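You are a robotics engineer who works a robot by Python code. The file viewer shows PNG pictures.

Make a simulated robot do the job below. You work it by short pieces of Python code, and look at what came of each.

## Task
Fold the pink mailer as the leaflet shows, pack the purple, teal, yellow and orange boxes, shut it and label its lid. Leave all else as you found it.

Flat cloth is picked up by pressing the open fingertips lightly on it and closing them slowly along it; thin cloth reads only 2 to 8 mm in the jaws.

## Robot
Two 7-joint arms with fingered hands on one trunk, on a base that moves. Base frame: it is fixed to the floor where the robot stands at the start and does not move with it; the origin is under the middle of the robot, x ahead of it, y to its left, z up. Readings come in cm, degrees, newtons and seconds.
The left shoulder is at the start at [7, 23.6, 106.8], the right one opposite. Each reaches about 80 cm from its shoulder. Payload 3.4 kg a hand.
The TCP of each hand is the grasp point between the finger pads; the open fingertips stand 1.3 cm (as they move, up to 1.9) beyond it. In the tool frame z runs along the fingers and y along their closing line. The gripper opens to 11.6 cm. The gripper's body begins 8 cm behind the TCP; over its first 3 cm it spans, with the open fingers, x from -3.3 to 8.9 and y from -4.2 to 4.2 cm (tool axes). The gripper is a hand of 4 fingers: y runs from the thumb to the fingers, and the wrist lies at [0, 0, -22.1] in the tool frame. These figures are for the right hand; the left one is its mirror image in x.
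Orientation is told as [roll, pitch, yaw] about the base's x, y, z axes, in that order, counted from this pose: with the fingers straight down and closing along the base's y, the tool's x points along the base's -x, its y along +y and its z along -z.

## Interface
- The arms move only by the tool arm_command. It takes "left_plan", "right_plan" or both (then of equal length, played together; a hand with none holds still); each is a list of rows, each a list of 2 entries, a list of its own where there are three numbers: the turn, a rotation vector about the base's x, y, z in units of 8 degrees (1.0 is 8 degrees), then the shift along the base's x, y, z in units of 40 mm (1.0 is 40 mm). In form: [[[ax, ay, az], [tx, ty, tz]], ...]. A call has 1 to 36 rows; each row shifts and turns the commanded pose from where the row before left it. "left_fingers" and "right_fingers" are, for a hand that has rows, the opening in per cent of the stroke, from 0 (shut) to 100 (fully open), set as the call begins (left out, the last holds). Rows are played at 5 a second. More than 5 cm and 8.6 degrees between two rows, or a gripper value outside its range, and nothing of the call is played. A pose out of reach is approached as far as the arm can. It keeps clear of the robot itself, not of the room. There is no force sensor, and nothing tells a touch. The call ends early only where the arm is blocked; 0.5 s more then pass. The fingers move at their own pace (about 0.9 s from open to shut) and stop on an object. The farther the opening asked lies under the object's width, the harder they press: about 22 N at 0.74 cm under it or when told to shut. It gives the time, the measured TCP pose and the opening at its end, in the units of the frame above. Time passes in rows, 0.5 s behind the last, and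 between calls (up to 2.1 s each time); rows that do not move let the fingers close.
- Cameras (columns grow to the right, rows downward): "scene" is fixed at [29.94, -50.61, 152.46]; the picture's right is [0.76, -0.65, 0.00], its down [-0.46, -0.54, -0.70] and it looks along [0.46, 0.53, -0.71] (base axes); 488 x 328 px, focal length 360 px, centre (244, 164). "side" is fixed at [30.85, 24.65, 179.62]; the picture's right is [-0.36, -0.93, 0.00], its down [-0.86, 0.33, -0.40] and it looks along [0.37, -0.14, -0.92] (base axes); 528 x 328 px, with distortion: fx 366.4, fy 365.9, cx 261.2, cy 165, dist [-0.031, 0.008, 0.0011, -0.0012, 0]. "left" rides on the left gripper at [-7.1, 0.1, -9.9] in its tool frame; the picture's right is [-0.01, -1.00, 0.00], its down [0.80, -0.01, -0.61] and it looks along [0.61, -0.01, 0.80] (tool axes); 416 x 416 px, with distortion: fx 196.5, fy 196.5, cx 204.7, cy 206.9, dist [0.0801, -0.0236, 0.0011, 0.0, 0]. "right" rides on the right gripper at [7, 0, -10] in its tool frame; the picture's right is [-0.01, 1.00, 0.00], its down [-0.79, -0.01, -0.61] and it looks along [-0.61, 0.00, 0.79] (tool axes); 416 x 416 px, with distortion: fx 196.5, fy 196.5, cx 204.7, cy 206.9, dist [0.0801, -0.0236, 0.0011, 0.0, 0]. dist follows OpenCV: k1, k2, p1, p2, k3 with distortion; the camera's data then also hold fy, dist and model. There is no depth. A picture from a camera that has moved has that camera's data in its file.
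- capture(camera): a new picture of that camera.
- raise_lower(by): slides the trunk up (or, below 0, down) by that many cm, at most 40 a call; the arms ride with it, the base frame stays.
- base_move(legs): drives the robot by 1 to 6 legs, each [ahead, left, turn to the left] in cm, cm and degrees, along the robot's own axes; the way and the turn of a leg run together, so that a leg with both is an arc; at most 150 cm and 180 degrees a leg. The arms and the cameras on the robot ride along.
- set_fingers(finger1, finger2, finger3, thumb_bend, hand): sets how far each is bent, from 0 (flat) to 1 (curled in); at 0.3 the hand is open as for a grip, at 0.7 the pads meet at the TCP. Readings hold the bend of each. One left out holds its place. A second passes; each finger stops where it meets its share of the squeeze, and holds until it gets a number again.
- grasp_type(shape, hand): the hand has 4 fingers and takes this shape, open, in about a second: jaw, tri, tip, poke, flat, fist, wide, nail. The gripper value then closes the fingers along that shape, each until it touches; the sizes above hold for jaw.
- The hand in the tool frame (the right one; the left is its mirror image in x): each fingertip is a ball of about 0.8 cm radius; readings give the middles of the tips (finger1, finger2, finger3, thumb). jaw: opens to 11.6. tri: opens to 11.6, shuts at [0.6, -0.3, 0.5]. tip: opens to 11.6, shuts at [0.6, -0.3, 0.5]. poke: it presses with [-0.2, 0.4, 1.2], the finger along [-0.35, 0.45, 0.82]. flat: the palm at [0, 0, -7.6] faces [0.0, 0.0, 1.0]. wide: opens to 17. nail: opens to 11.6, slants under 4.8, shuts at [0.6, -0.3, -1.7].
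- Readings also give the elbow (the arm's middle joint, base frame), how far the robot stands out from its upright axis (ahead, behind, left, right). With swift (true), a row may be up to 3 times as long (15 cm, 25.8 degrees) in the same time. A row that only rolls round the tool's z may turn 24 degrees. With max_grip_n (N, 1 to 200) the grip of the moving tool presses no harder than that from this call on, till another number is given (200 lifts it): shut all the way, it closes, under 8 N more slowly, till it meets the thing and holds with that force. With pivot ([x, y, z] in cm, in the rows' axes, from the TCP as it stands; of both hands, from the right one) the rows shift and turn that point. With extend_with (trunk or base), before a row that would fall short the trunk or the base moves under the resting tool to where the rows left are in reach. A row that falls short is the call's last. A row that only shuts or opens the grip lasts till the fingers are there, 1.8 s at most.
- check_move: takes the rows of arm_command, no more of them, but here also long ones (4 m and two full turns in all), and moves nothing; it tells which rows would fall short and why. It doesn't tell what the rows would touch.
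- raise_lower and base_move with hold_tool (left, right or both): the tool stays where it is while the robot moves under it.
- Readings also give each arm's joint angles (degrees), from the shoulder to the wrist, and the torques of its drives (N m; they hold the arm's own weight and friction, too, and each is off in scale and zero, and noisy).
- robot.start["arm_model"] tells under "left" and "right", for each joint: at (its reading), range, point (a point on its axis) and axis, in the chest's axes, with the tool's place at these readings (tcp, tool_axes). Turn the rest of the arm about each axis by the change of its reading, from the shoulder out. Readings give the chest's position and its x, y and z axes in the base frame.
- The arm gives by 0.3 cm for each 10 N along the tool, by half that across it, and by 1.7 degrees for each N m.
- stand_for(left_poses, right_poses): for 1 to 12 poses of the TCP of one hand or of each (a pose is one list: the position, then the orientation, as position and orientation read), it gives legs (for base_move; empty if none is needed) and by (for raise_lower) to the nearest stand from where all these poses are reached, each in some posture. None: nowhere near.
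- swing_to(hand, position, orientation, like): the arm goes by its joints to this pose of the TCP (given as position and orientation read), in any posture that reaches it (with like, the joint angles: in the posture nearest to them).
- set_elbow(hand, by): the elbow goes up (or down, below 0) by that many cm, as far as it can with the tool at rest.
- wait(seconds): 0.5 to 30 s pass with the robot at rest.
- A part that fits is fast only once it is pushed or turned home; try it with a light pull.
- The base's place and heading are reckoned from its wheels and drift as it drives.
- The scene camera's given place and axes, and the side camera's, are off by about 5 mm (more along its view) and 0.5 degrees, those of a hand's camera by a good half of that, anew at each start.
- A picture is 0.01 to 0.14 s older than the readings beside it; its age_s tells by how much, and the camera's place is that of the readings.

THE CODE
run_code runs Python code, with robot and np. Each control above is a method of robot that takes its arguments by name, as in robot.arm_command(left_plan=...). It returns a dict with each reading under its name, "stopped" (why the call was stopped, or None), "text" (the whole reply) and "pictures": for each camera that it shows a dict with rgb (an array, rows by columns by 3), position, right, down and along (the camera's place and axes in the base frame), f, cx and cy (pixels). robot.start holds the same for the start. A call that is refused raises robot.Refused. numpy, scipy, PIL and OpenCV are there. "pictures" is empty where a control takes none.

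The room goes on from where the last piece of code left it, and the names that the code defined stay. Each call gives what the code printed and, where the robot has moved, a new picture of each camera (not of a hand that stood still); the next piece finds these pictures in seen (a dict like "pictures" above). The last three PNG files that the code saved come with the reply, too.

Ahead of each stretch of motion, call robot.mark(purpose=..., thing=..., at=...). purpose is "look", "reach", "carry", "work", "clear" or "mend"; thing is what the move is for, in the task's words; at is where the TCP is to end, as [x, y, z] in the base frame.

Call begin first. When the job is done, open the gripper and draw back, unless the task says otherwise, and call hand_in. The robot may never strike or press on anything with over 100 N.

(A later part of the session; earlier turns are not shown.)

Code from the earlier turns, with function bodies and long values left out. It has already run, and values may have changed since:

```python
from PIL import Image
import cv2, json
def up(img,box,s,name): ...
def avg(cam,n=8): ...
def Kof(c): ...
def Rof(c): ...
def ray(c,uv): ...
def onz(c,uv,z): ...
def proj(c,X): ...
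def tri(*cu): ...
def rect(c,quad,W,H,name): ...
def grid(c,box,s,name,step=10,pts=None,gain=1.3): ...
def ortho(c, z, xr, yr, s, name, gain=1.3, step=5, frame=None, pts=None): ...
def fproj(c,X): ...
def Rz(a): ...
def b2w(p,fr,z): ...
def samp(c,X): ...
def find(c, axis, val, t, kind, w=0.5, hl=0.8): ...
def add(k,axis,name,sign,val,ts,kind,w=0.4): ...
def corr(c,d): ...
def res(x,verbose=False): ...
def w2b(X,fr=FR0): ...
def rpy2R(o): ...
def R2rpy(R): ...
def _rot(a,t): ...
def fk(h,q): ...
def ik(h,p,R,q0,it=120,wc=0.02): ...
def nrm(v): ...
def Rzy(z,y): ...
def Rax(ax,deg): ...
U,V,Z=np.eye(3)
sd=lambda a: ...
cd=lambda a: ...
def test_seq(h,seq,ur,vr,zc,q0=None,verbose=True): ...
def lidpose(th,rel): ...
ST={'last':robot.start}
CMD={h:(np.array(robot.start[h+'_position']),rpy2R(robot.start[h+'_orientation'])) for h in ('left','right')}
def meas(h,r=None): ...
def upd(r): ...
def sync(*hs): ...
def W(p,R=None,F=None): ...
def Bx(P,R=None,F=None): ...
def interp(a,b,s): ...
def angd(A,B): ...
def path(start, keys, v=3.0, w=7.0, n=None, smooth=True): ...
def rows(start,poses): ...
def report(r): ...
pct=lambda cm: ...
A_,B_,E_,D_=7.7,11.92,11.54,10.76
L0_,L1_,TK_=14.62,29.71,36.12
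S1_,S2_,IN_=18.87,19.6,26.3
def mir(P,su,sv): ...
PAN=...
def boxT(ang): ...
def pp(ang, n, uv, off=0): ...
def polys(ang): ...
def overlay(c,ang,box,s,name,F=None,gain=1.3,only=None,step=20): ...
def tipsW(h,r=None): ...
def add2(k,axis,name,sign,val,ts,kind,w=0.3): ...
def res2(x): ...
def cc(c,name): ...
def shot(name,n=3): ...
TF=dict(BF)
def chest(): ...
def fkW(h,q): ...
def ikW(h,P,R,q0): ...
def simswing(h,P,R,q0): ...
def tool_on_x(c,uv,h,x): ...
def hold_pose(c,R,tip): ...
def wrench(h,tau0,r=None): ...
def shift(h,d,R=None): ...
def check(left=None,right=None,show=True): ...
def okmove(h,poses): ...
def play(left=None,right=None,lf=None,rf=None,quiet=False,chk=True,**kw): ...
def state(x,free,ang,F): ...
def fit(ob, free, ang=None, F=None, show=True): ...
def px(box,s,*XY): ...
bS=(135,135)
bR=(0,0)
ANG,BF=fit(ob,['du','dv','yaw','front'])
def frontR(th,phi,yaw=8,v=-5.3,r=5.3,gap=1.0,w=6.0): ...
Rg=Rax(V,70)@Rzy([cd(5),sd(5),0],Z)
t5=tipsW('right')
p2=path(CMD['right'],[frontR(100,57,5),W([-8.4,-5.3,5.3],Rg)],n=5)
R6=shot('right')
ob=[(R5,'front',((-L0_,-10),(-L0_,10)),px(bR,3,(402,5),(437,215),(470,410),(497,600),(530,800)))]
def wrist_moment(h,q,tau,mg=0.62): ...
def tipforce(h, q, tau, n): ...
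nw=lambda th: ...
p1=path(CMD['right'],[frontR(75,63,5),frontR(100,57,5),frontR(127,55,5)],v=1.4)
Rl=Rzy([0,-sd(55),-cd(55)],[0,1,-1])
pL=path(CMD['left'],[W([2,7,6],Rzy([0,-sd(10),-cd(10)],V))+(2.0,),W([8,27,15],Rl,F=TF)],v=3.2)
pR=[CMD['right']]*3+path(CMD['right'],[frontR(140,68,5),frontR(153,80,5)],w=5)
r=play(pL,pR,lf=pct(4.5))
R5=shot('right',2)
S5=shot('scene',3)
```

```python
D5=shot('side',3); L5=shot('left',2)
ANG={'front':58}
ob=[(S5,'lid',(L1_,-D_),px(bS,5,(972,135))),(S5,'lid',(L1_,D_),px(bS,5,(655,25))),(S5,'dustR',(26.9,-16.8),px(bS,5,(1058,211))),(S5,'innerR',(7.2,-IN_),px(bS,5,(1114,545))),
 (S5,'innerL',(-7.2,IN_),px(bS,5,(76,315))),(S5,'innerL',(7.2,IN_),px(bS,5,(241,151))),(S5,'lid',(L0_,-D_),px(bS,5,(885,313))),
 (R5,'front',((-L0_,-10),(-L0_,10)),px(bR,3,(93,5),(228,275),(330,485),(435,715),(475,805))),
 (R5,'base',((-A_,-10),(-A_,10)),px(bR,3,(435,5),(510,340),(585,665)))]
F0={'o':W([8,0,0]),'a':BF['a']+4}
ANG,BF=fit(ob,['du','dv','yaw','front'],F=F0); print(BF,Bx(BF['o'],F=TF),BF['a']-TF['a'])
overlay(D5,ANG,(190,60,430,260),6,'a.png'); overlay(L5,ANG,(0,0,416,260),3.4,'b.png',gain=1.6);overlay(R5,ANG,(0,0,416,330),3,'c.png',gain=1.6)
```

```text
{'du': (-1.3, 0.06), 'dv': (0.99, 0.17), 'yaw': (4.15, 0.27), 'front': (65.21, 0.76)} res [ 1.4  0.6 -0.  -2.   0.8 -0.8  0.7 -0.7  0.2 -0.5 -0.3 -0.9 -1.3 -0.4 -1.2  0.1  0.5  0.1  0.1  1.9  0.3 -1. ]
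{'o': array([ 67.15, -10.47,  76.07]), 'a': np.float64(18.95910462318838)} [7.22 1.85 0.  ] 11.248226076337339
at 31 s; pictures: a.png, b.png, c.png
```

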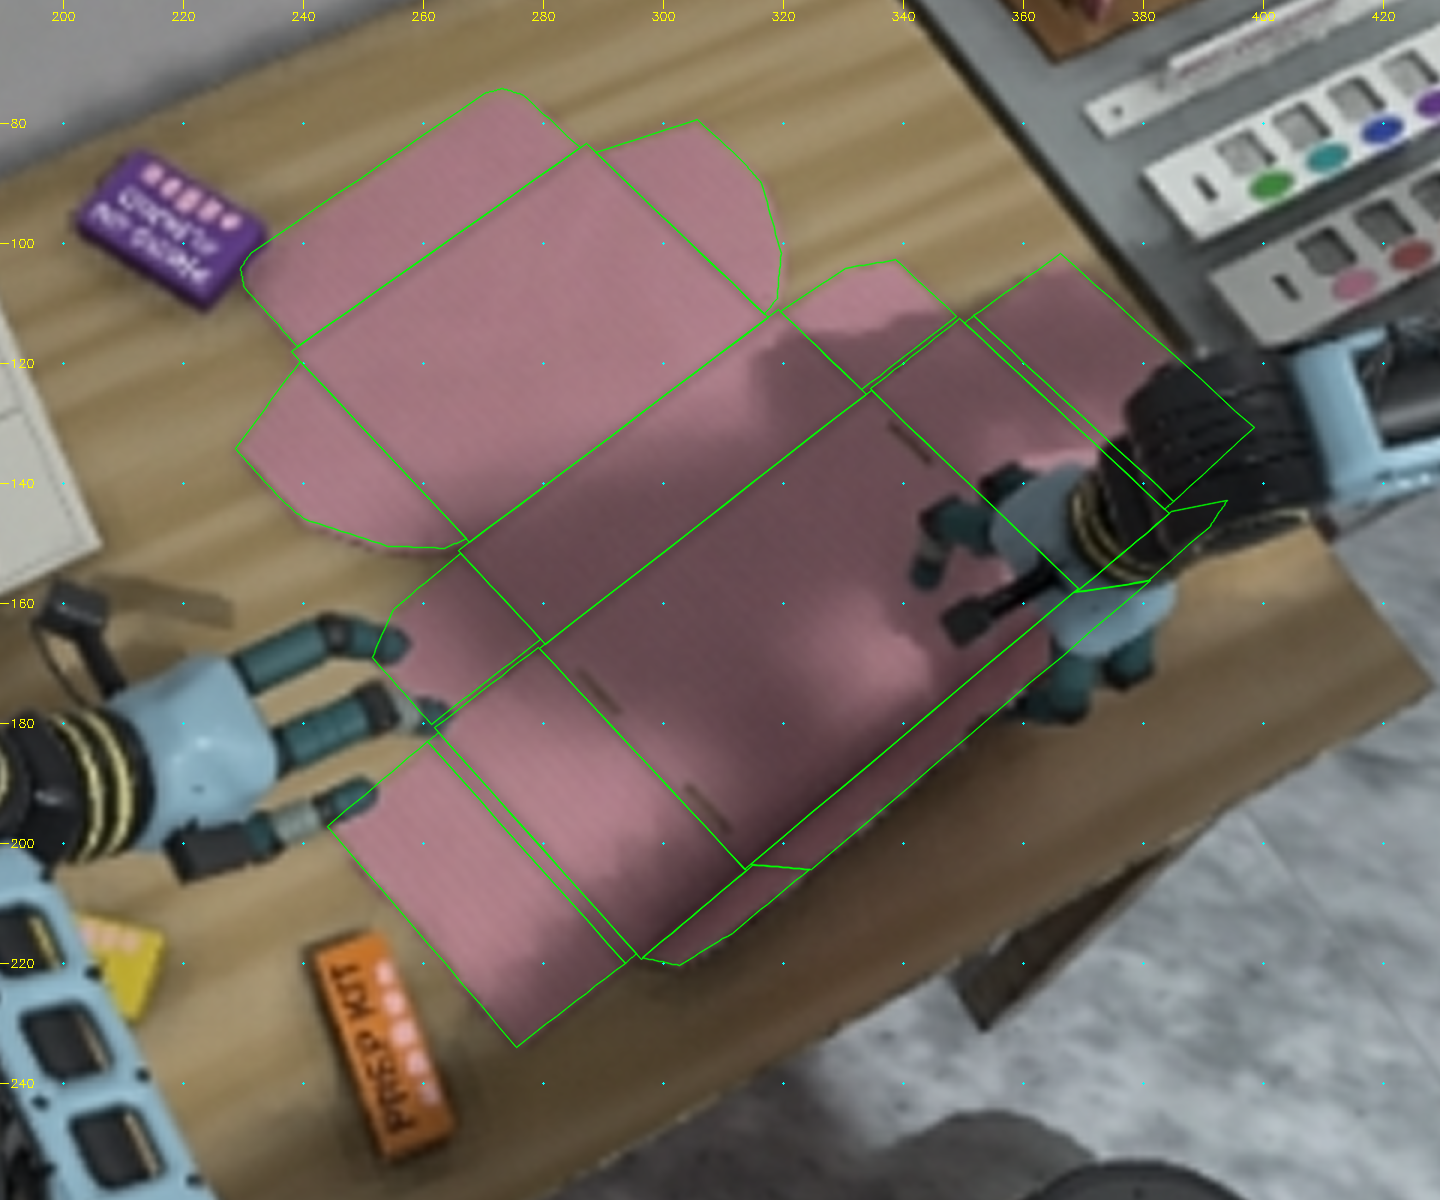

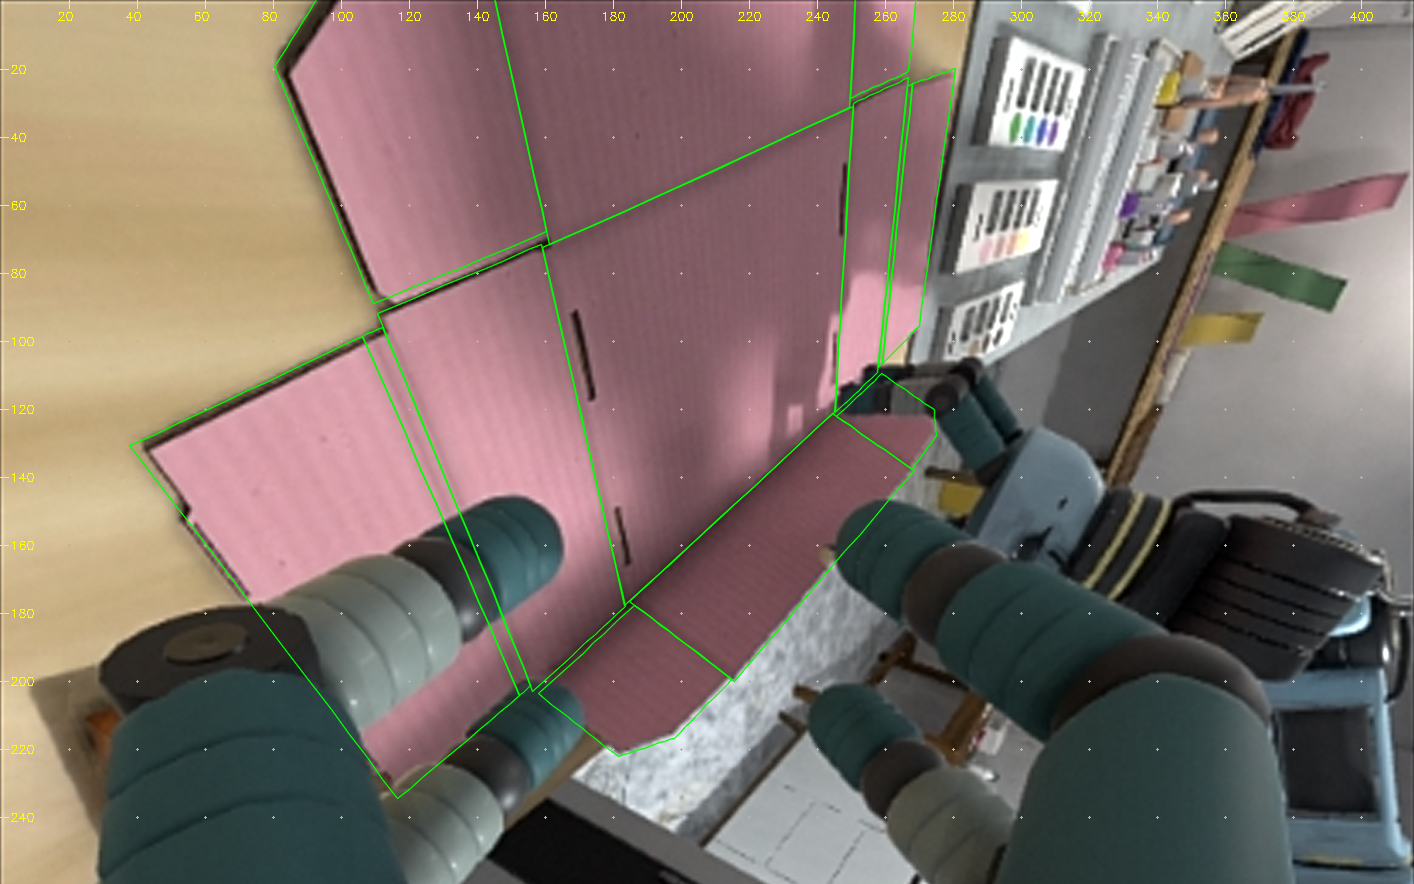

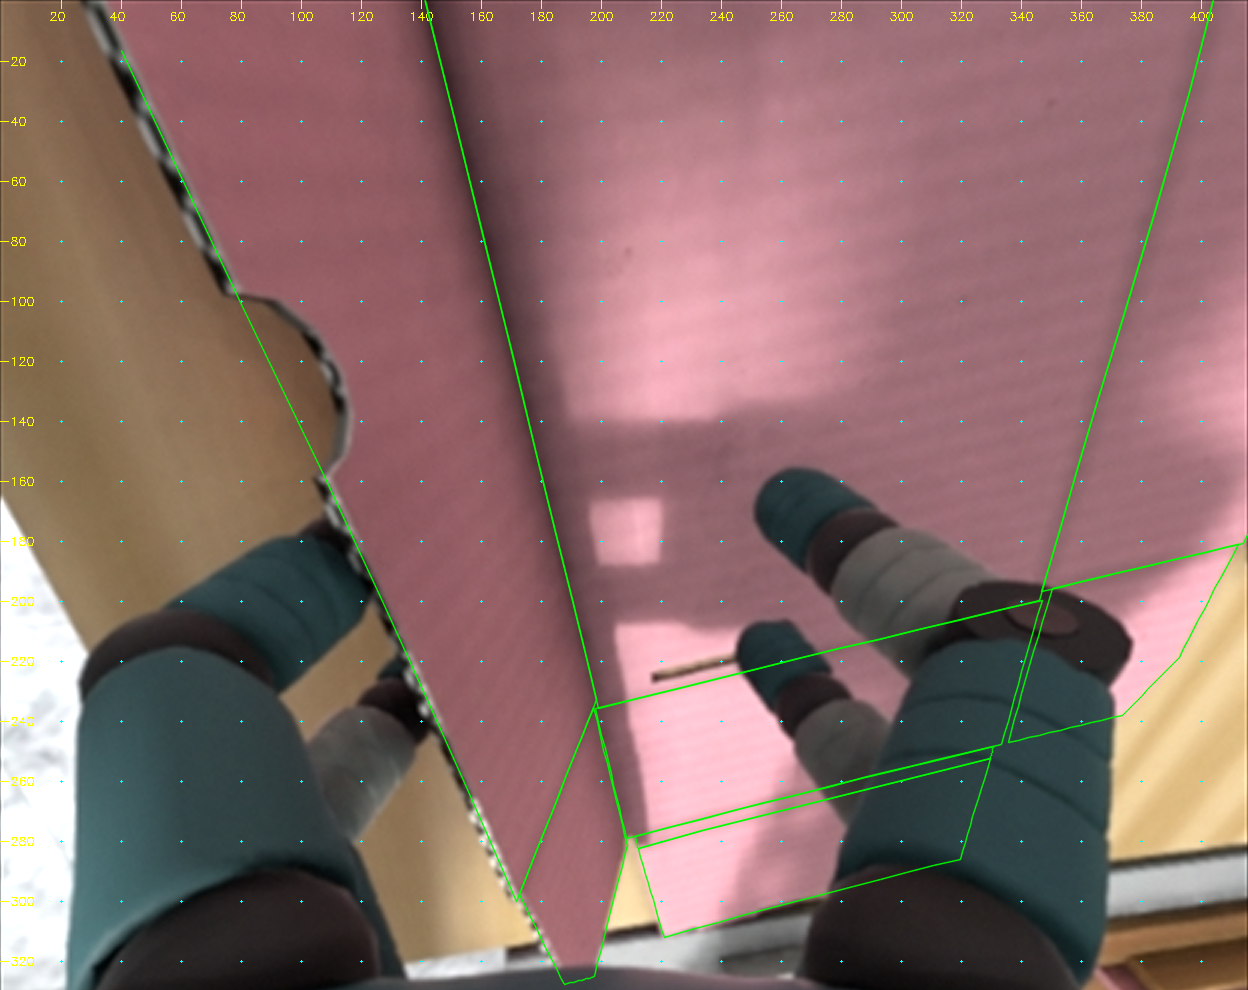

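```python
def finger_pts(x,ytip,sgn):
    B=np.array([sgn*2.6,-8.3]); T=np.array([ytip,0.5]); l1,l2=4.65,5.25; d=min(np.linalg.norm(T-B),l1+l2-1e-3); e=(T-B)/np.linalg.norm(T-B)
    a=(l1*l1-l2*l2+d*d)/(2*d); hh=np.sqrt(max(l1*l1-a*a,0)); n=np.array([e[1],-e[0]])*sgn; K=B+a*e+hh*n
    out=[]
    for s in np.linspace(0,1,5): q=B+(K-B)*s; out.append([x,q[0],q[1],1.05])
    for s in np.linspace(0,1,6)[1:]: q=K+(T-K)*s; out.append([x,q[0],q[1],0.98-0.18*s])
    dd=nrm(T-K); q=T+0.72*dd+0.66*np.array([dd[1],-dd[0]])*sgn; out.append([x,q[0],q[1],0.14])
    return out
def hand_sph(h,w,w2=None):
    w2=w if w2 is None else w2; S=[];N=[]
    for nm,x,y,sg in(('f1',1.9,w/2+.8,1),('f2',-1.9,w/2+.8,1),('f3',-1.9,-w2/2-.8,-1),('th',1.9,-w2/2-.8,-1)):
        f=finger_pts(x,y,sg); S+=f; N+=[nm+'p']*5+[nm+'d']*4+[nm+'T',nm+'n']
    for z in(-8.8,-10.3,-11.8):
        for x in(-2.1,0,2.1):
            for y in(-3,-1,1,3): S.append([x,y,z,1.2]); N.append('body')
    for z in(-14,-16,-18): S.append([0,0,z,3.7]); N.append('neck')
    S.append([0,0,-22.1,5.2]); N.append('wrist')
    for q in([7.6,0,-10.7,1.8],[5.5,0,-12,0.9],[4,0,-12.8,.9],[5.5,0,-14,.6]): S.append(q); N.append('cam')
    for z in(-10.3,-12.5): S.append([-4.3,0,z,1.5]); N.append('tag')
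    S=np.array(S,float)
    if h=='left': S[:,0]*=-1
    return S,np.array(N)
def poly_dist(X,n,T):
    R,t=T[n]; q=(X-t)@R; P=np.array(PAN[n][3]); a=P; b=np.roll(P,-1,0); ab=b-a
    s=np.clip(((q[:,None,:2]-a)*ab).sum(-1)/(ab*ab).sum(-1),0,1); d2=np.linalg.norm(q[:,None,:2]-(a+s[...,None]*ab),axis=-1).min(1)
    cr=ab[:,0]*(q[:,None,1]-a[:,1])-ab[:,1]*(q[:,None,0]-a[:,0]); ins=(cr>=0).all(1)|(cr<=0).all(1)
    return np.hypot(np.where(ins,0,d2),q[:,2])-0.1
def clear(h,pose,w,ang,F=None,lim=0.6,other=None,w2=None,skip=()):
    F=F or BF; S,N=hand_sph(h,w,w2); Xw=pose[0]+S[:,:3]@pose[1].T; X=Bx(Xw,F=F); T=boxT(ang); out={}
    for n in PAN:
        if n in skip: continue
        d=poly_dist(X,n,T)-S[:,3]; i=d.argmin()
        if d[i]<lim: out[n]=(str(N[i]),round(float(d[i]),1))
    Xt=Bx(Xw,F=TF); d=np.hypot(np.maximum(-11.35-Xt[:,0],0),np.maximum(np.maximum(Xt[:,2]+.1,-2.2-Xt[:,2]),0))-S[:,3]; i=d.argmin()
    if d[i]<lim: out['table']=(str(N[i]),round(float(d[i]),1))
    if other is not None:
        S2,N2=hand_sph('left' if h=='right' else 'right',other[1]); X2=other[0][0]+S2[:,:3]@other[0][1].T
        d=np.linalg.norm(Xw[:,None]-X2,axis=-1)-S[:,3][:,None]-S2[:,3]; i,j=np.unravel_index(d.argmin(),d.shape)
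        if d[i,j]<lim+1.5: out['hand']=(str(N[i]),str(N2[j]),round(float(d[i,j]),1))
    return out
def drawhand(im,c,box,s,h,pose,w):
    S,N=hand_sph(h,w); X=pose[0]+S[:,:3]@pose[1].T; uv=fproj(c,X); dist=(X-c['position'])@c['along']
    for p,rr,d in zip(uv,S[:,3],dist): cv2.circle(im,(int((p[0]-box[0]+.5)*s),int((p[1]-box[1]+.5)*s)),max(1,int(rr*c['f']/d*s)),(255,255,0),1,cv2.LINE_AA)
box=(95,70,200,155); im=grid(S5,box,10,None); drawhand(im,S5,box,10,'left',meas('left'),4.5); Image.fromarray(im).save('a.png')
box=(160,145,275,215); im=grid(D5,box,10,None); drawhand(im,D5,box,10,'left',meas('left'),4.5); Image.fromarray(im).save('b.png')
GF={'o':W([-7,0,0],F=TF),'a':TF['a']}
def lidL(th,lam,rel,r=3.45,v=9.9):
    H=np.array([A_,0,0])+Rax(V,-th)@np.array([6.92,0,0]); Q=Rax(V,-lam)
    return W(H+Q@np.array([r,v,0]),Q@Rzy([0,-cd(rel),-sd(rel)],-Z),F=GF)
best=[]
for az in(20,35,50,65):
  for el in(40,48,56):
    for roll in(0,45,90):
      for w in(0,4,8):
        z=np.array([cd(el)*cd(az),cd(el)*sd(az),-sd(el)]); Rr=Rax(z,roll)@Rzy(z,Z)
        S,N=hand_sph('right',w); X=S[:,:3]@Rr.T; lo=X[:,2]-S[:,3]; i=lo.argmin(); tp=X[np.char.endswith(N,'T')]; k=np.argsort(tp[:,2])
        cen=tp[k[:2]].mean(0); pose=W([-1-cen[0],1-cen[1],0.1-lo[i]],Rr,F=GF)
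        c=clear('right',pose,w,{'front':65,'back':150,'lid':-38},F=GF,lim=3,other=(lidL(150,112,0),0.2),skip=('base',)); c.pop('table',None)
        best.append((min(v[-1] for v in c.values()),az,el,roll,w,round(tp[k[1],2]-tp[k[0],2],1),c))
for b_ in sorted(best,key=lambda t:-t[0])[:14]: print(b_)
```

```text
(-0.6, 50, 40, 45, 0, np.float64(0.9), {'front': ('body', 0.4), 'back': ('f2d', 0.9), 'lid': ('f2p', -0.6), 'tuck': ('wrist', 2.9), 'hand': ('f1T', 'f3n', 3.8)})
(-0.7, 35, 40, 45, 0, np.float64(0.9), {'front': ('body', -0.7), 'back': ('f2d', 1.3), 'lid': ('f1p', -0.6), 'hand': ('f1T', 'f3n', 3.7)})
(-0.9, 20, 40, 45, 0, np.float64(0.9), {'front': ('body', -0.9), 'back': ('f1n', 0.5), 'lid': ('f1p', -0.6), 'hand': ('thT', 'f3n', 3.4)})
(-0.9, 20, 56, 0, 0, np.float64(0.0), {'front': ('body', 1.4), 'back': ('f2d', -0.0), 'lid': ('f2d', -0.9), 'tuck': ('wrist', 1.3), 'hand': ('f1p', 'thn', 4.1)})
(-0.9, 35, 40, 0, 0, np.float64(0.0), {'front': ('body', -0.9), 'back': ('f2d', 0.1), 'lid': ('f2p', -0.8)})
(-0.9, 65, 40, 90, 0, np.float64(0.0), {'front': ('f3p', 2.1), 'back': ('f2p', -0.5), 'lid': ('cam', -0.9), 'tuck': ('wrist', -0.3), 'dustR': ('wrist', -0.7), 'hand': ('thT', 'f3n', 4.1)})
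(-1.0, 20, 40, 0, 4, np.float64(0.0), {'front': ('body', 0.6), 'back': ('f1T', 1.0), 'lid': ('f2p', -1.0), 'hand': ('f1T', 'f2n', 3.5)})
(-1.0, 20, 40, 45, 4, np.float64(2.1), {'front': ('body', 0.7), 'back': ('f2T', -0.1), 'lid': ('f1p', -1.0), 'tuck': ('cam', 1.3)})
(-1.0, 20, 48, 0, 4, np.float64(0.0), {'front': ('thp', 1.6), 'back': ('f1T', 0.6), 'lid': ('f1p', -1.0), 'tuck': ('neck', 1.8), 'hand': ('f1T', 'f2n', 3.3)})
(-1.0, 20, 48, 45, 0, np.float64(0.8), {'front': ('body', 0.3), 'back': ('f1T', 0.3), 'lid': ('f1d', -1.0), 'tuck': ('cam', 1.8), 'hand': ('thT', 'f3n', 3.3)})
(-1.0, 20, 48, 90, 0, np.float64(0.0), {'front': ('tag', 0.0), 'back': ('f1T', -0.8), 'lid': ('f1p', -1.0), 'tuck': ('cam', 0.6), 'hand': ('thp', 'thn', 3.1)})
(-1.0, 20, 48, 90, 8, np.float64(0.0), {'front': ('tag', -0.0), 'back': ('f1T', -0.1), 'lid': ('f1p', -1.0), 'tuck': ('cam', 0.6), 'hand': ('thd', 'f3n', 1.3)})
(-1.0, 20, 56, 90, 4, np.float64(0.0), {'front': ('tag', 1.5), 'back': ('f1T', -0.6), 'lid': ('f1p', -1.0), 'tuck': ('wrist', 0.3), 'hand': ('thp', 'thn', 1.8)})
(-1.0, 20, 56, 90, 8, np.float64(0.0), {'front': ('tag', 1.5), 'back': ('f1T', -0.3), 'lid': ('f1p', -1.0), 'tuck': ('wrist', 0.4), 'hand': ('thd', 'f3n', 1.1)})
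at 31 s; pictures: a.png, b.png
```

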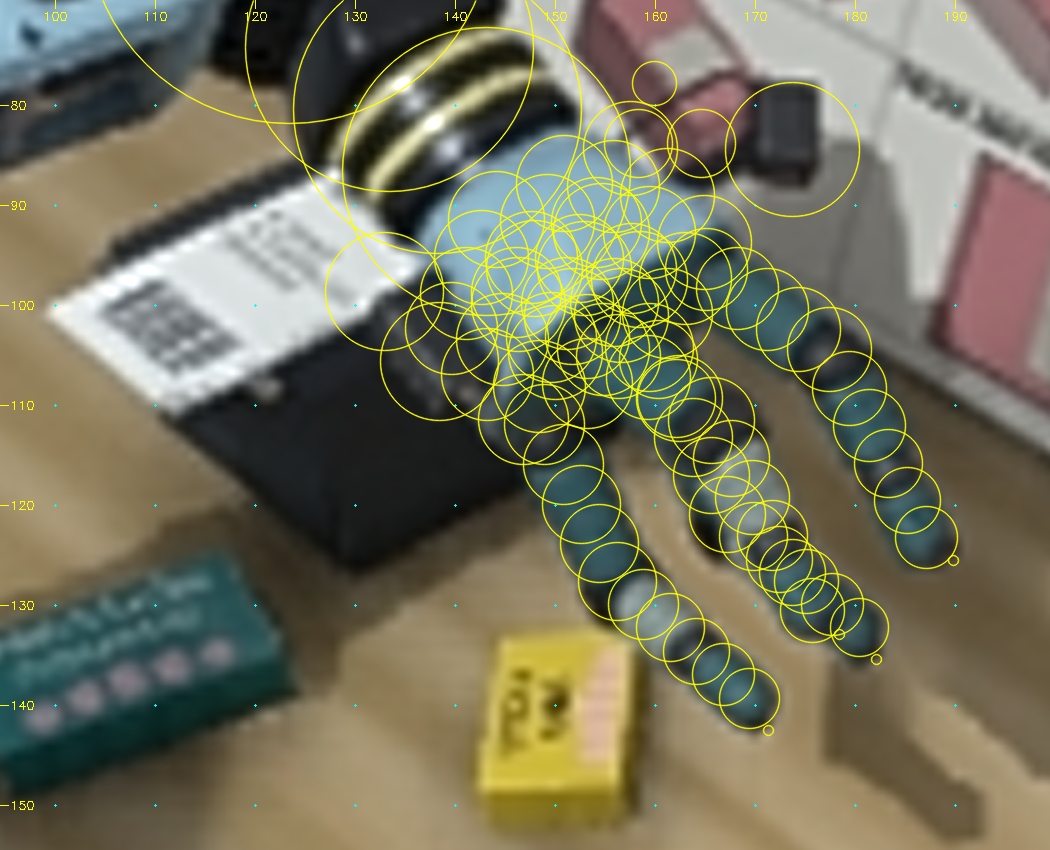

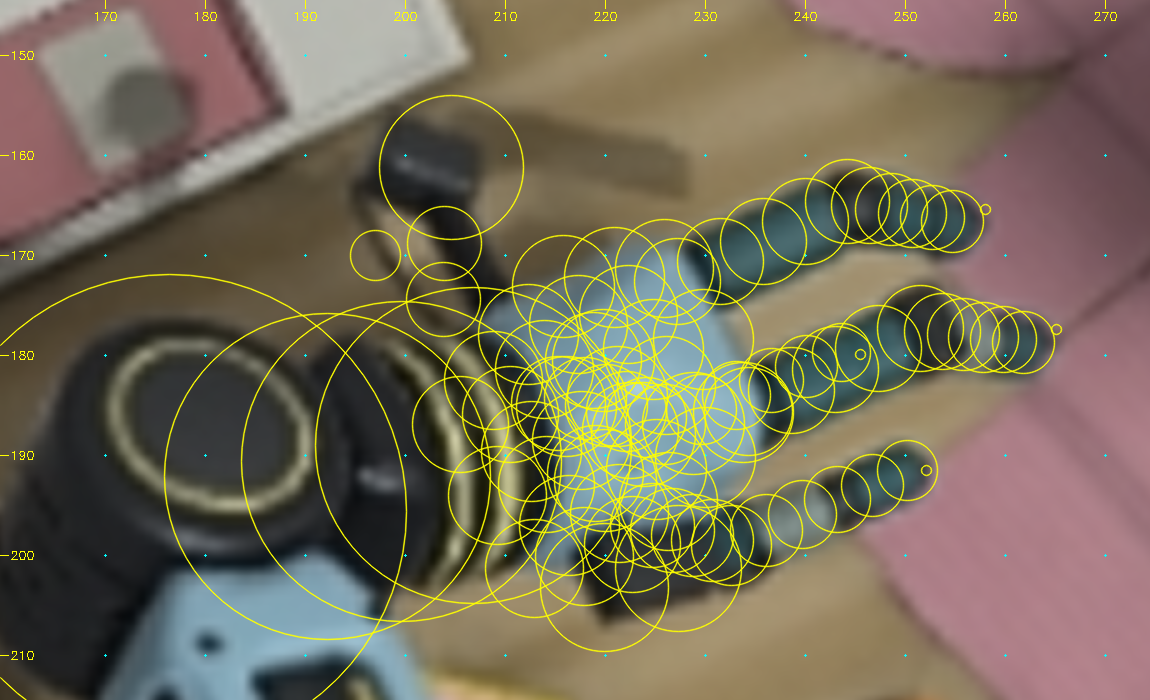

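```python
def holdpose(h,az,el,mode,w,c,F,press=0.0):
    z=np.array([cd(el)*cd(az),cd(el)*sd(az),-sd(el)]); Rr=Rax(z,mode)@Rzy(z,Z)
    S,N=hand_sph(h,w); X=S[:,:3]@Rr.T; lo=X[:,2]-S[:,3]; i=lo.argmin(); tp=X[np.char.endswith(N,'T')]; k=np.argsort(tp[:,2]); cen=tp[k[:2]].mean(0)
    return W([c[0]-cen[0],c[1]-cen[1],0.15-lo[i]-press],Rr,F=F)
best=[]
for az in(0,15,30,45,60):
  for el in(40,46,52,58,64):
    for roll in(0,90,-90):
      for w in((0,3) if roll==0 else (5,8)):
        pose=holdpose('right',az,el,roll,w,(-1,2),GF)
        c=clear('right',pose,w,{'front':65,'back':125,'lid':-20},F=GF,lim=3,other=(lidL(125,105,0),0.2),skip=('base',)); c.pop('table',None)
        best.append((min(v[-1] for v in c.values()),az,el,roll,w,c))
for m in(0,90,-90):
    for b_ in sorted([b for b in best if b[3]==m],key=lambda t:-t[0])[:5]: print(b_)
```

```text
(1.4, 0, 58, 0, 0, {'front': ('thp', 1.9), 'back': ('f2d', 2.2), 'lid': ('f1p', 1.4), 'hand': ('cam', 'thp', 3.7)})
(1.2, 60, 46, 0, 0, {'front': ('cam', 1.6), 'back': ('f2d', 1.8), 'lid': ('f2p', 1.2)})
(1.0, 0, 52, 0, 0, {'front': ('body', 1.0), 'back': ('f1d', 2.7), 'lid': ('f1p', 2.0), 'hand': ('f1p', 'f3n', 3.9)})
(1.0, 15, 58, 0, 0, {'front': ('thp', 1.6), 'back': ('f2d', 1.7), 'lid': ('f2p', 1.0), 'hand': ('f1p', 'f3n', 3.6)})
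(1.0, 30, 52, 0, 0, {'front': ('body', 1.0), 'back': ('f2d', 1.9), 'lid': ('f2p', 1.2), 'hand': ('f1p', 'f3n', 4.3)})
(0.3, 45, 40, 90, 5, {'front': ('tag', 0.3), 'back': ('f1d', 0.4), 'lid': ('f1d', 0.4), 'hand': ('thT', 'f3T', 4.5)})
(0.2, 30, 46, 90, 5, {'front': ('tag', 0.2), 'back': ('f1d', 0.7), 'lid': ('f1d', 0.7), 'hand': ('thT', 'f3T', 3.8)})
(0.2, 30, 46, 90, 8, {'front': ('tag', 0.2), 'back': ('f1d', 0.2), 'lid': ('f1d', 0.2), 'hand': ('thT', 'f3d', 3.5)})
(-0.0, 45, 46, 90, 5, {'front': ('f3p', 1.3), 'back': ('f1d', 0.1), 'lid': ('f1p', -0.0), 'tuck': ('cam', 3.0), 'hand': ('thT', 'f3T', 4.4)})
(-0.3, 45, 40, 90, 8, {'front': ('tag', 0.3), 'back': ('f1d', -0.3), 'lid': ('f1d', -0.3)})
(0.7, 0, 46, -90, 5, {'front': ('cam', 0.7), 'back': ('f2T', 1.9), 'lid': ('f2T', 2.0), 'hand': ('f2d', 'f3n', 2.5)})
(0.7, 0, 46, -90, 8, {'front': ('cam', 0.7), 'back': ('f2T', 1.9), 'lid': ('f2T', 2.0), 'hand': ('f2d', 'f3T', 2.0)})
(0.6, 0, 40, -90, 5, {'front': ('body', 0.6), 'back': ('f2T', 2.0), 'lid': ('f2T', 2.0), 'hand': ('f2d', 'f3n', 2.8)})
(0.6, 0, 40, -90, 8, {'front': ('body', 0.6), 'back': ('f2T', 2.0), 'lid': ('f2T', 2.0), 'hand': ('f2d', 'f3T', 2.2)})
(0.3, 15, 40, -90, 5, {'front': ('body', 0.3), 'back': ('f3T', 1.4), 'lid': ('f3T', 1.5), 'hand': ('f2d', 'f3n', 3.4)})
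at 31 s; pictures: none, as the robot has not moved
```

```python
def simIK(h,poses,dz=0,q0=None,names=None,du=0):
    q=np.array(ST['last'][h+'_joint angles'] if q0 is None else q0,float); cur=CMD[h] if q0 is None else poses[0]
    off=np.array([0,0,dz])+Rz(TF['a'])@np.array([du,0,0])
    for k,ps in enumerate(poses):
        n=max(2,int(angd(ps[1],cur[1])/15)); worst=0
        for i in range(1,n+1):
            P,R=interp(cur,ps,i/n); q,e,pts=ikW(h,P-off,R,q); worst=max(worst,e)
        cur=ps; print(h,names[k] if names else k,'err',round(e,1),round(worst,1),'q',q.round(0),'elb',Bx(pts[3]+off,F=TF).round(0),'wr',Bx(pts[5]+off,F=TF).round(0))
    return q
def tiltF(g,piv=TK_):   # blank tilted about a point of its own plane, front up
    Q=Rax(V,g); p=np.array([piv,0,0.]); return Q,p-Q@p
def pinchR(F,Q=np.eye(3),t=np.zeros(3),pitch=65,v=0,r=5.2,wall=65):
    p=np.array([-A_,v,0])+Rax(V,wall)@np.array([-r,0,-0.1]); return W(Q@p+t,Rax(V,pitch)@Rzy(U,Z),F=F)
Q,t=tiltF(14)
RS=[pinchR(BF),pinchR(GF,Q,t,70),pinchR(GF,pitch=58),W([-8,1,10],Rax(V,56)@Rzy(U,Z),F=GF),holdpose('right',20,54,0,0,(-1,3.5),GF),W([-4,-21,5],Rzy([cd(45)*cd(75),cd(45)*sd(75),-sd(45)],Z),F=GF)]
def scoopL(v,rel=8): return W(Q@np.array([18.05,v,0])+t,Q@Rzy([0,-cd(rel),-sd(rel)],-Z),F=GF)
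LS=[scoopL(20),scoopL(9.9),lidL(27,27,8),lidL(60,70,8),lidL(90,95,8),lidL(125,105,8),lidL(150,130,0)]
for dz in(-9,-12):
    simIK('right',RS,dz); simIK('left',LS,dz); print()
for ps,an in zip(LS[2:],[(27,0),(60,10),(90,5),(125,-20),(150,-20)]): print(an,clear('left',ps,0.2,{'front':65,'back':an[0],'lid':an[1]},F=GF,lim=1.0,other=(RS[4],0) if an[0]<130 else None))
print(clear('left',LS[1],4.5,{'_R':Q,'_t':t,'front':65},F=GF,lim=2.5))
```

```text
right 0 err 0.0 0.0 q [ 73.  25. -98. 117.  44. -82.  87.] elb [-12. -32.  29.] wr [-12.  -2.  25.]
right 1 err 0.0 0.0 q [ 112.   13. -103.  135.   83.  -80.  123.] elb [-11. -27.  46.] wr [-22.   0.  36.]
right 2 err 0.0 0.0 q [  81.    4. -117.  134.   42. -100.  136.] elb [-10. -22.  31.] wr [-29.   0.  23.]
right 3 err 0.0 0.0 q [  98.    1. -111.  135.   57.  -95.  139.] elb [ -9. -21.  39.] wr [-27.   1.  28.]
right 4 err 0.0 0.0 q [ 55.  22. -98. 123.  16. -87.  84.] elb [-15. -31.  21.] wr [-20.  -1.  20.]
right 5 err 0.0 0.0 q [ 43.  96. -80. 130. 120. -30. -74.] elb [-36. -51.  37.] wr [-15. -36.  21.]
left 0 err 1.5 1.5 q [  51.   21.  -19.   17.  105. -101.   79.] elb [-15.  33.  22.] wr [11. 42.  9.]
left 1 err 0.0 0.5 q [ 49.  11. -17.  20. 101. -94.  82.] elb [-15.  28.  21.] wr [12. 32.  7.]
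left 2 err 0.0 0.0 q [ 31.  17. -17.  51. 108. -84.  53.] elb [-21.  31.  16.] wr [ 9. 32.  7.]
left 3 err 0.0 0.0 q [ 14.  20.  -9.  80. 109. -78.  22.] elb [-28.  33.  12.] wr [ 2. 32. 10.]
left 4 err 0.0 0.0 q [  2.  20.  -4.  93. 110. -78.  -2.] elb [-33.  33.  11.] wr [-3. 32. 10.]
left 5 err 0.0 0.0 q [ -8.  20.  -1.  99. 111. -78. -15.] elb [-37.  33.  11.] wr [-7. 32.  8.]
left 6 err 0.0 0.0 q [ -8.  25.  -7.  95. 114. -82. -46.] elb [-37.  35.  12.] wr [-8. 32.  6.]

right 0 err 0.0 0.0 q [ 80.  25. -99. 120.  51. -82.  89.] elb [-11. -32.  29.] wr [-12.  -2.  25.]
right 1 err 0.0 0.0 q [ 118.   14. -100.  135.   90.  -79.  120.] elb [-12. -27.  46.] wr [-22.   0.  36.]
right 2 err 0.0 0.0 q [  91.    1. -114.  137.   52.  -97.  140.] elb [ -9. -21.  33.] wr [-29.   0.  23.]
right 3 err 0.0 0.0 q [ 107.    1. -108.  137.   65.  -91.  139.] elb [-10. -21.  41.] wr [-27.   1.  28.]
right 4 err 0.0 0.0 q [  67.   21. -102.  126.   24.  -87.   91.] elb [-12. -30.  23.] wr [-20.  -1.  20.]
right 5 err 0.0 1.7 q [ 51.  99. -83. 133. 120. -34. -70.] elb [-37. -51.  35.] wr [-15. -36.  21.]
left 0 err 0.5 0.5 q [  56.   19.  -13.   11.   98. -104.   79.] elb [-14.  32.  21.] wr [12. 42.  8.]
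left 1 err 0.0 0.0 q [ 43.  17. -24.  39. 110. -90.  92.] elb [-17.  31.  16.] wr [12. 32.  7.]
left 2 err 0.0 0.0 q [ 30.  20. -17.  59. 108. -83.  59.] elb [-22.  32.  13.] wr [ 9. 32.  7.]
left 3 err 0.0 0.0 q [ 14.  22.  -8.  85. 109. -78.  27.] elb [-28.  34.  10.] wr [ 2. 32. 10.]
left 4 err 0.0 0.0 q [  2.  21.  -3.  98. 110. -77.   4.] elb [-33.  33.   8.] wr [-3. 32. 10.]
left 5 err 0.0 0.0 q [ -8.  20.  -0. 104. 111. -77. -10.] elb [-38.  33.   8.] wr [-7. 32.  8.]
left 6 err 0.0 0.0 q [ -8.  26.  -5. 101. 115. -81. -40.] elb [-38.  35.   9.] wr [-8. 32.  6.]

(27, 0) {'back': ('f3T', 0.9), 'lid': ('f3T', -0.1), 'earBL': ('tag', 0.5), 'dustL': ('f1d', 0.5), 'table': ('f2p', -0.0)}
(60, 10) {'back': ('f3T', 0.9), 'lid': ('thT', -0.1), 'earBL': ('tag', 0.3), 'dustL': ('f1d', 0.5)}
(90, 5) {'back': ('f3T', 0.9), 'lid': ('thT', -0.1), 'earBL': ('tag', 0.4), 'dustL': ('f1d', 0.5)}
(125, -20) {'back': ('f3T', 0.9), 'lid': ('thT', -0.1), 'earBL': ('tag', 1.0), 'dustL': ('f1d', 0.5)}
(150, -20) {'back': ('f3T', 0.9), 'lid': ('f2T', -0.0), 'earBL': ('tag', 0.1), 'dustL': ('f3d', 0.6)}
{'back': ('f3T', 2.4), 'lid': ('thT', 2.1), 'earBL': ('tag', 0.5), 'dustL': ('body', 1.2), 'table': ('f1p', -1.1)}
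at 31 s; pictures: none, as the robot has not moved
```

```python
GF={'o':W([-7,0,0],F=TF),'a':TF['a']}
Q,t=tiltF(18,-A_); t=t+[0,0,(TK_+A_)*sd(18)]
QL,tL=Q,t
print(Bx(CMD['right'][0]))
g=pinchR(BF,pitch=72)
p1=path(CMD['right'],[g],v=1.6)
for ps in p1: print(clear('right',ps,6,ANG))
robot.mark(purpose='mend',thing='pink mailer (slid back)',at=g[0].round(1).tolist())
r=robot.raise_lower(by=-9,hold_tool='both'); upd(r); report(r)
r=play(right=p1,quiet=True)
r=play(right=[g],rf=0); print(r['right_fingertips'])
```

```text
[-7.2  -5.27  4.5 ]
{}
{}
{}
{}
t 33.0 stopped None
left box [ 5.49 24.52 14.97] z [-0.16 -0.81 -0.57] y [ 0.11  0.56 -0.82] err [-0.17  0.01 -0.03] 0.2 open 4.5 q [ 45.  53. -35.  72. 116. -90.  97.] elb [-21.  48.  26.] tau [10.74, 6.48, 4.61, 3.03, 0.84, 0.03, 0.05]
right box [-7.01 -5.3   4.63] z [ 0.18  0.06 -0.98] y [ 0.97 -0.15  0.17] err [ 0.19 -0.03  0.13] 0.4 open 5.96 q [ 70.  32. -88. 106.  64. -80.  73.] elb [-27. -33.  29.] tau [15.65, -0.71, 8.8, 1.23, -0.08, 0.16, 0.0]
t 37.2 stopped None
left box [ 5.52 24.54 14.93] z [-0.16 -0.81 -0.57] y [ 0.11  0.56 -0.82] err [-0.15  0.02 -0.07] 0.2 open 4.5 q [ 45.  53. -35.  72. 116. -90.  97.] elb [-21.  48.  26.] tau [9.77, 7.4, 4.83, 3.74, 0.86, 0.12, 0.05]
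right box [-9.67  0.14  4.61] z [ 0.31 -0.01 -0.95] y [ 0.95 -0.01  0.31] err [ 0.31  0.14 -0.06] 0.7 open 0.2 q [ 71.  23. -93. 113.  52. -85.  81.] elb [-25. -29.  28.] tau [15.51, -1.68, 8.11, 1.74, -0.11, 0.07, 0.06]
[[1.8, 0.37, 0.34], [-1.95, 0.5, 0.4], [-1.93, -0.85, 0.4], [1.74, -0.86, 0.38]]
at 37 s; pictures: scene, right, side
```

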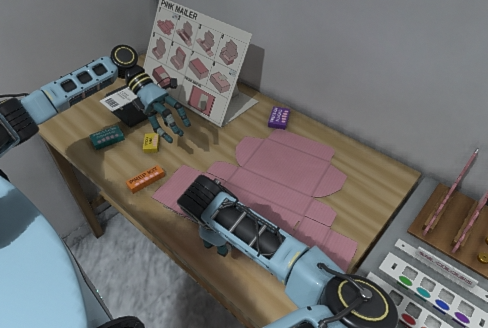

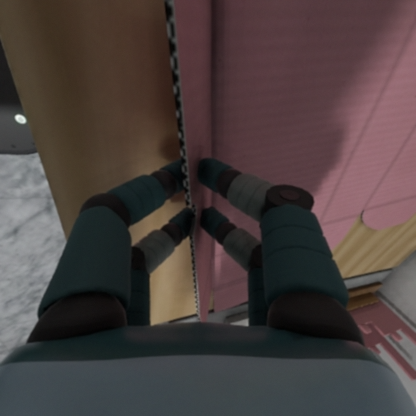

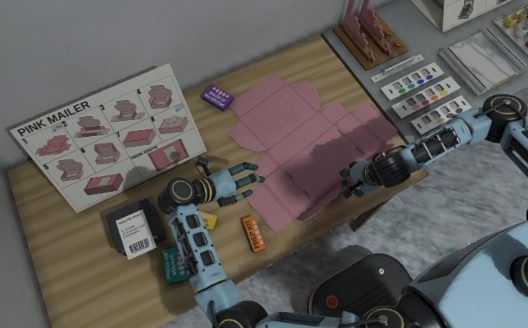

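```python
gl=pinchR(GF,QL,tL,pitch=83)
mid=interp(CMD['right'],gl,0.3); mid=(mid[0]+[0,0,1.5],mid[1])
pR=path(CMD['right'],[mid,gl],v=1.9)
def scoopL(v,rel=10,yaw=0,dz=0,Q=None,t=None,F=None):
    Q=QL if Q is None else Q; t=tL if t is None else t
    return W(Q@np.array([18.05,v,dz])+t,Q@Rz(yaw)@Rzy([0,-cd(rel),-sd(rel)],-Z),F=F or GF)
pre=scoopL(21,14,10,0.6)
pL=[CMD['left']]*3+path(CMD['left'],[pre],n=len(pR)-2)
print(len(pR),clear('left',pre,3.5,{'_R':QL,'_t':tL,'front':65},F=GF,lim=3))
robot.mark(purpose='carry',thing='pink mailer (lift its front to get under the lid)',at=gl[0].round(1).tolist())
r=play(pL,pR,lf=pct(3.5))
L6=shot('left');S6=shot('scene');D6=shot('side')
an={'_R':QL,'_t':tL,'front':65}
overlay(L6,an,(0,0,416,330),3,'a.png',F=GF,gain=1.6); overlay(S6,an,(100,110,365,328),5,'b.png',F=GF); overlay(D6,an,(200,70,460,300),5,'c.png',F=GF)
```

```text
11 {'table': ('f1p', 1.4)}
t 40.1 stopped None
left box [ 6.24 18.27  6.  ] z [-0.11 -0.95 -0.28] y [-0.29  0.3  -0.91] err [-0.19  0.03 -0.16] 0.3 open 3.44 q [ 36.  38. -34.  54. 124. -83.  99.] elb [-21.  43.  20.] tau [9.95, 5.64, 3.33, 4.42, 1.07, -0.17, 0.1]
right box [-22.32   2.41  18.65] z [ 0.12 -0.03 -0.99] y [ 0.97 -0.2   0.12] err [ 0.26 -0.19 -0.04] 0.5 open 0.27 q [  90.   18.  -82.  129.   88. -100.  111.] elb [-22. -27.  37.] tau [12.81, -0.72, 8.08, -0.15, -0.01, 0.04, -0.01]
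at 40 s; pictures: scene, right, left, side, a.png, b.png, c.png
```

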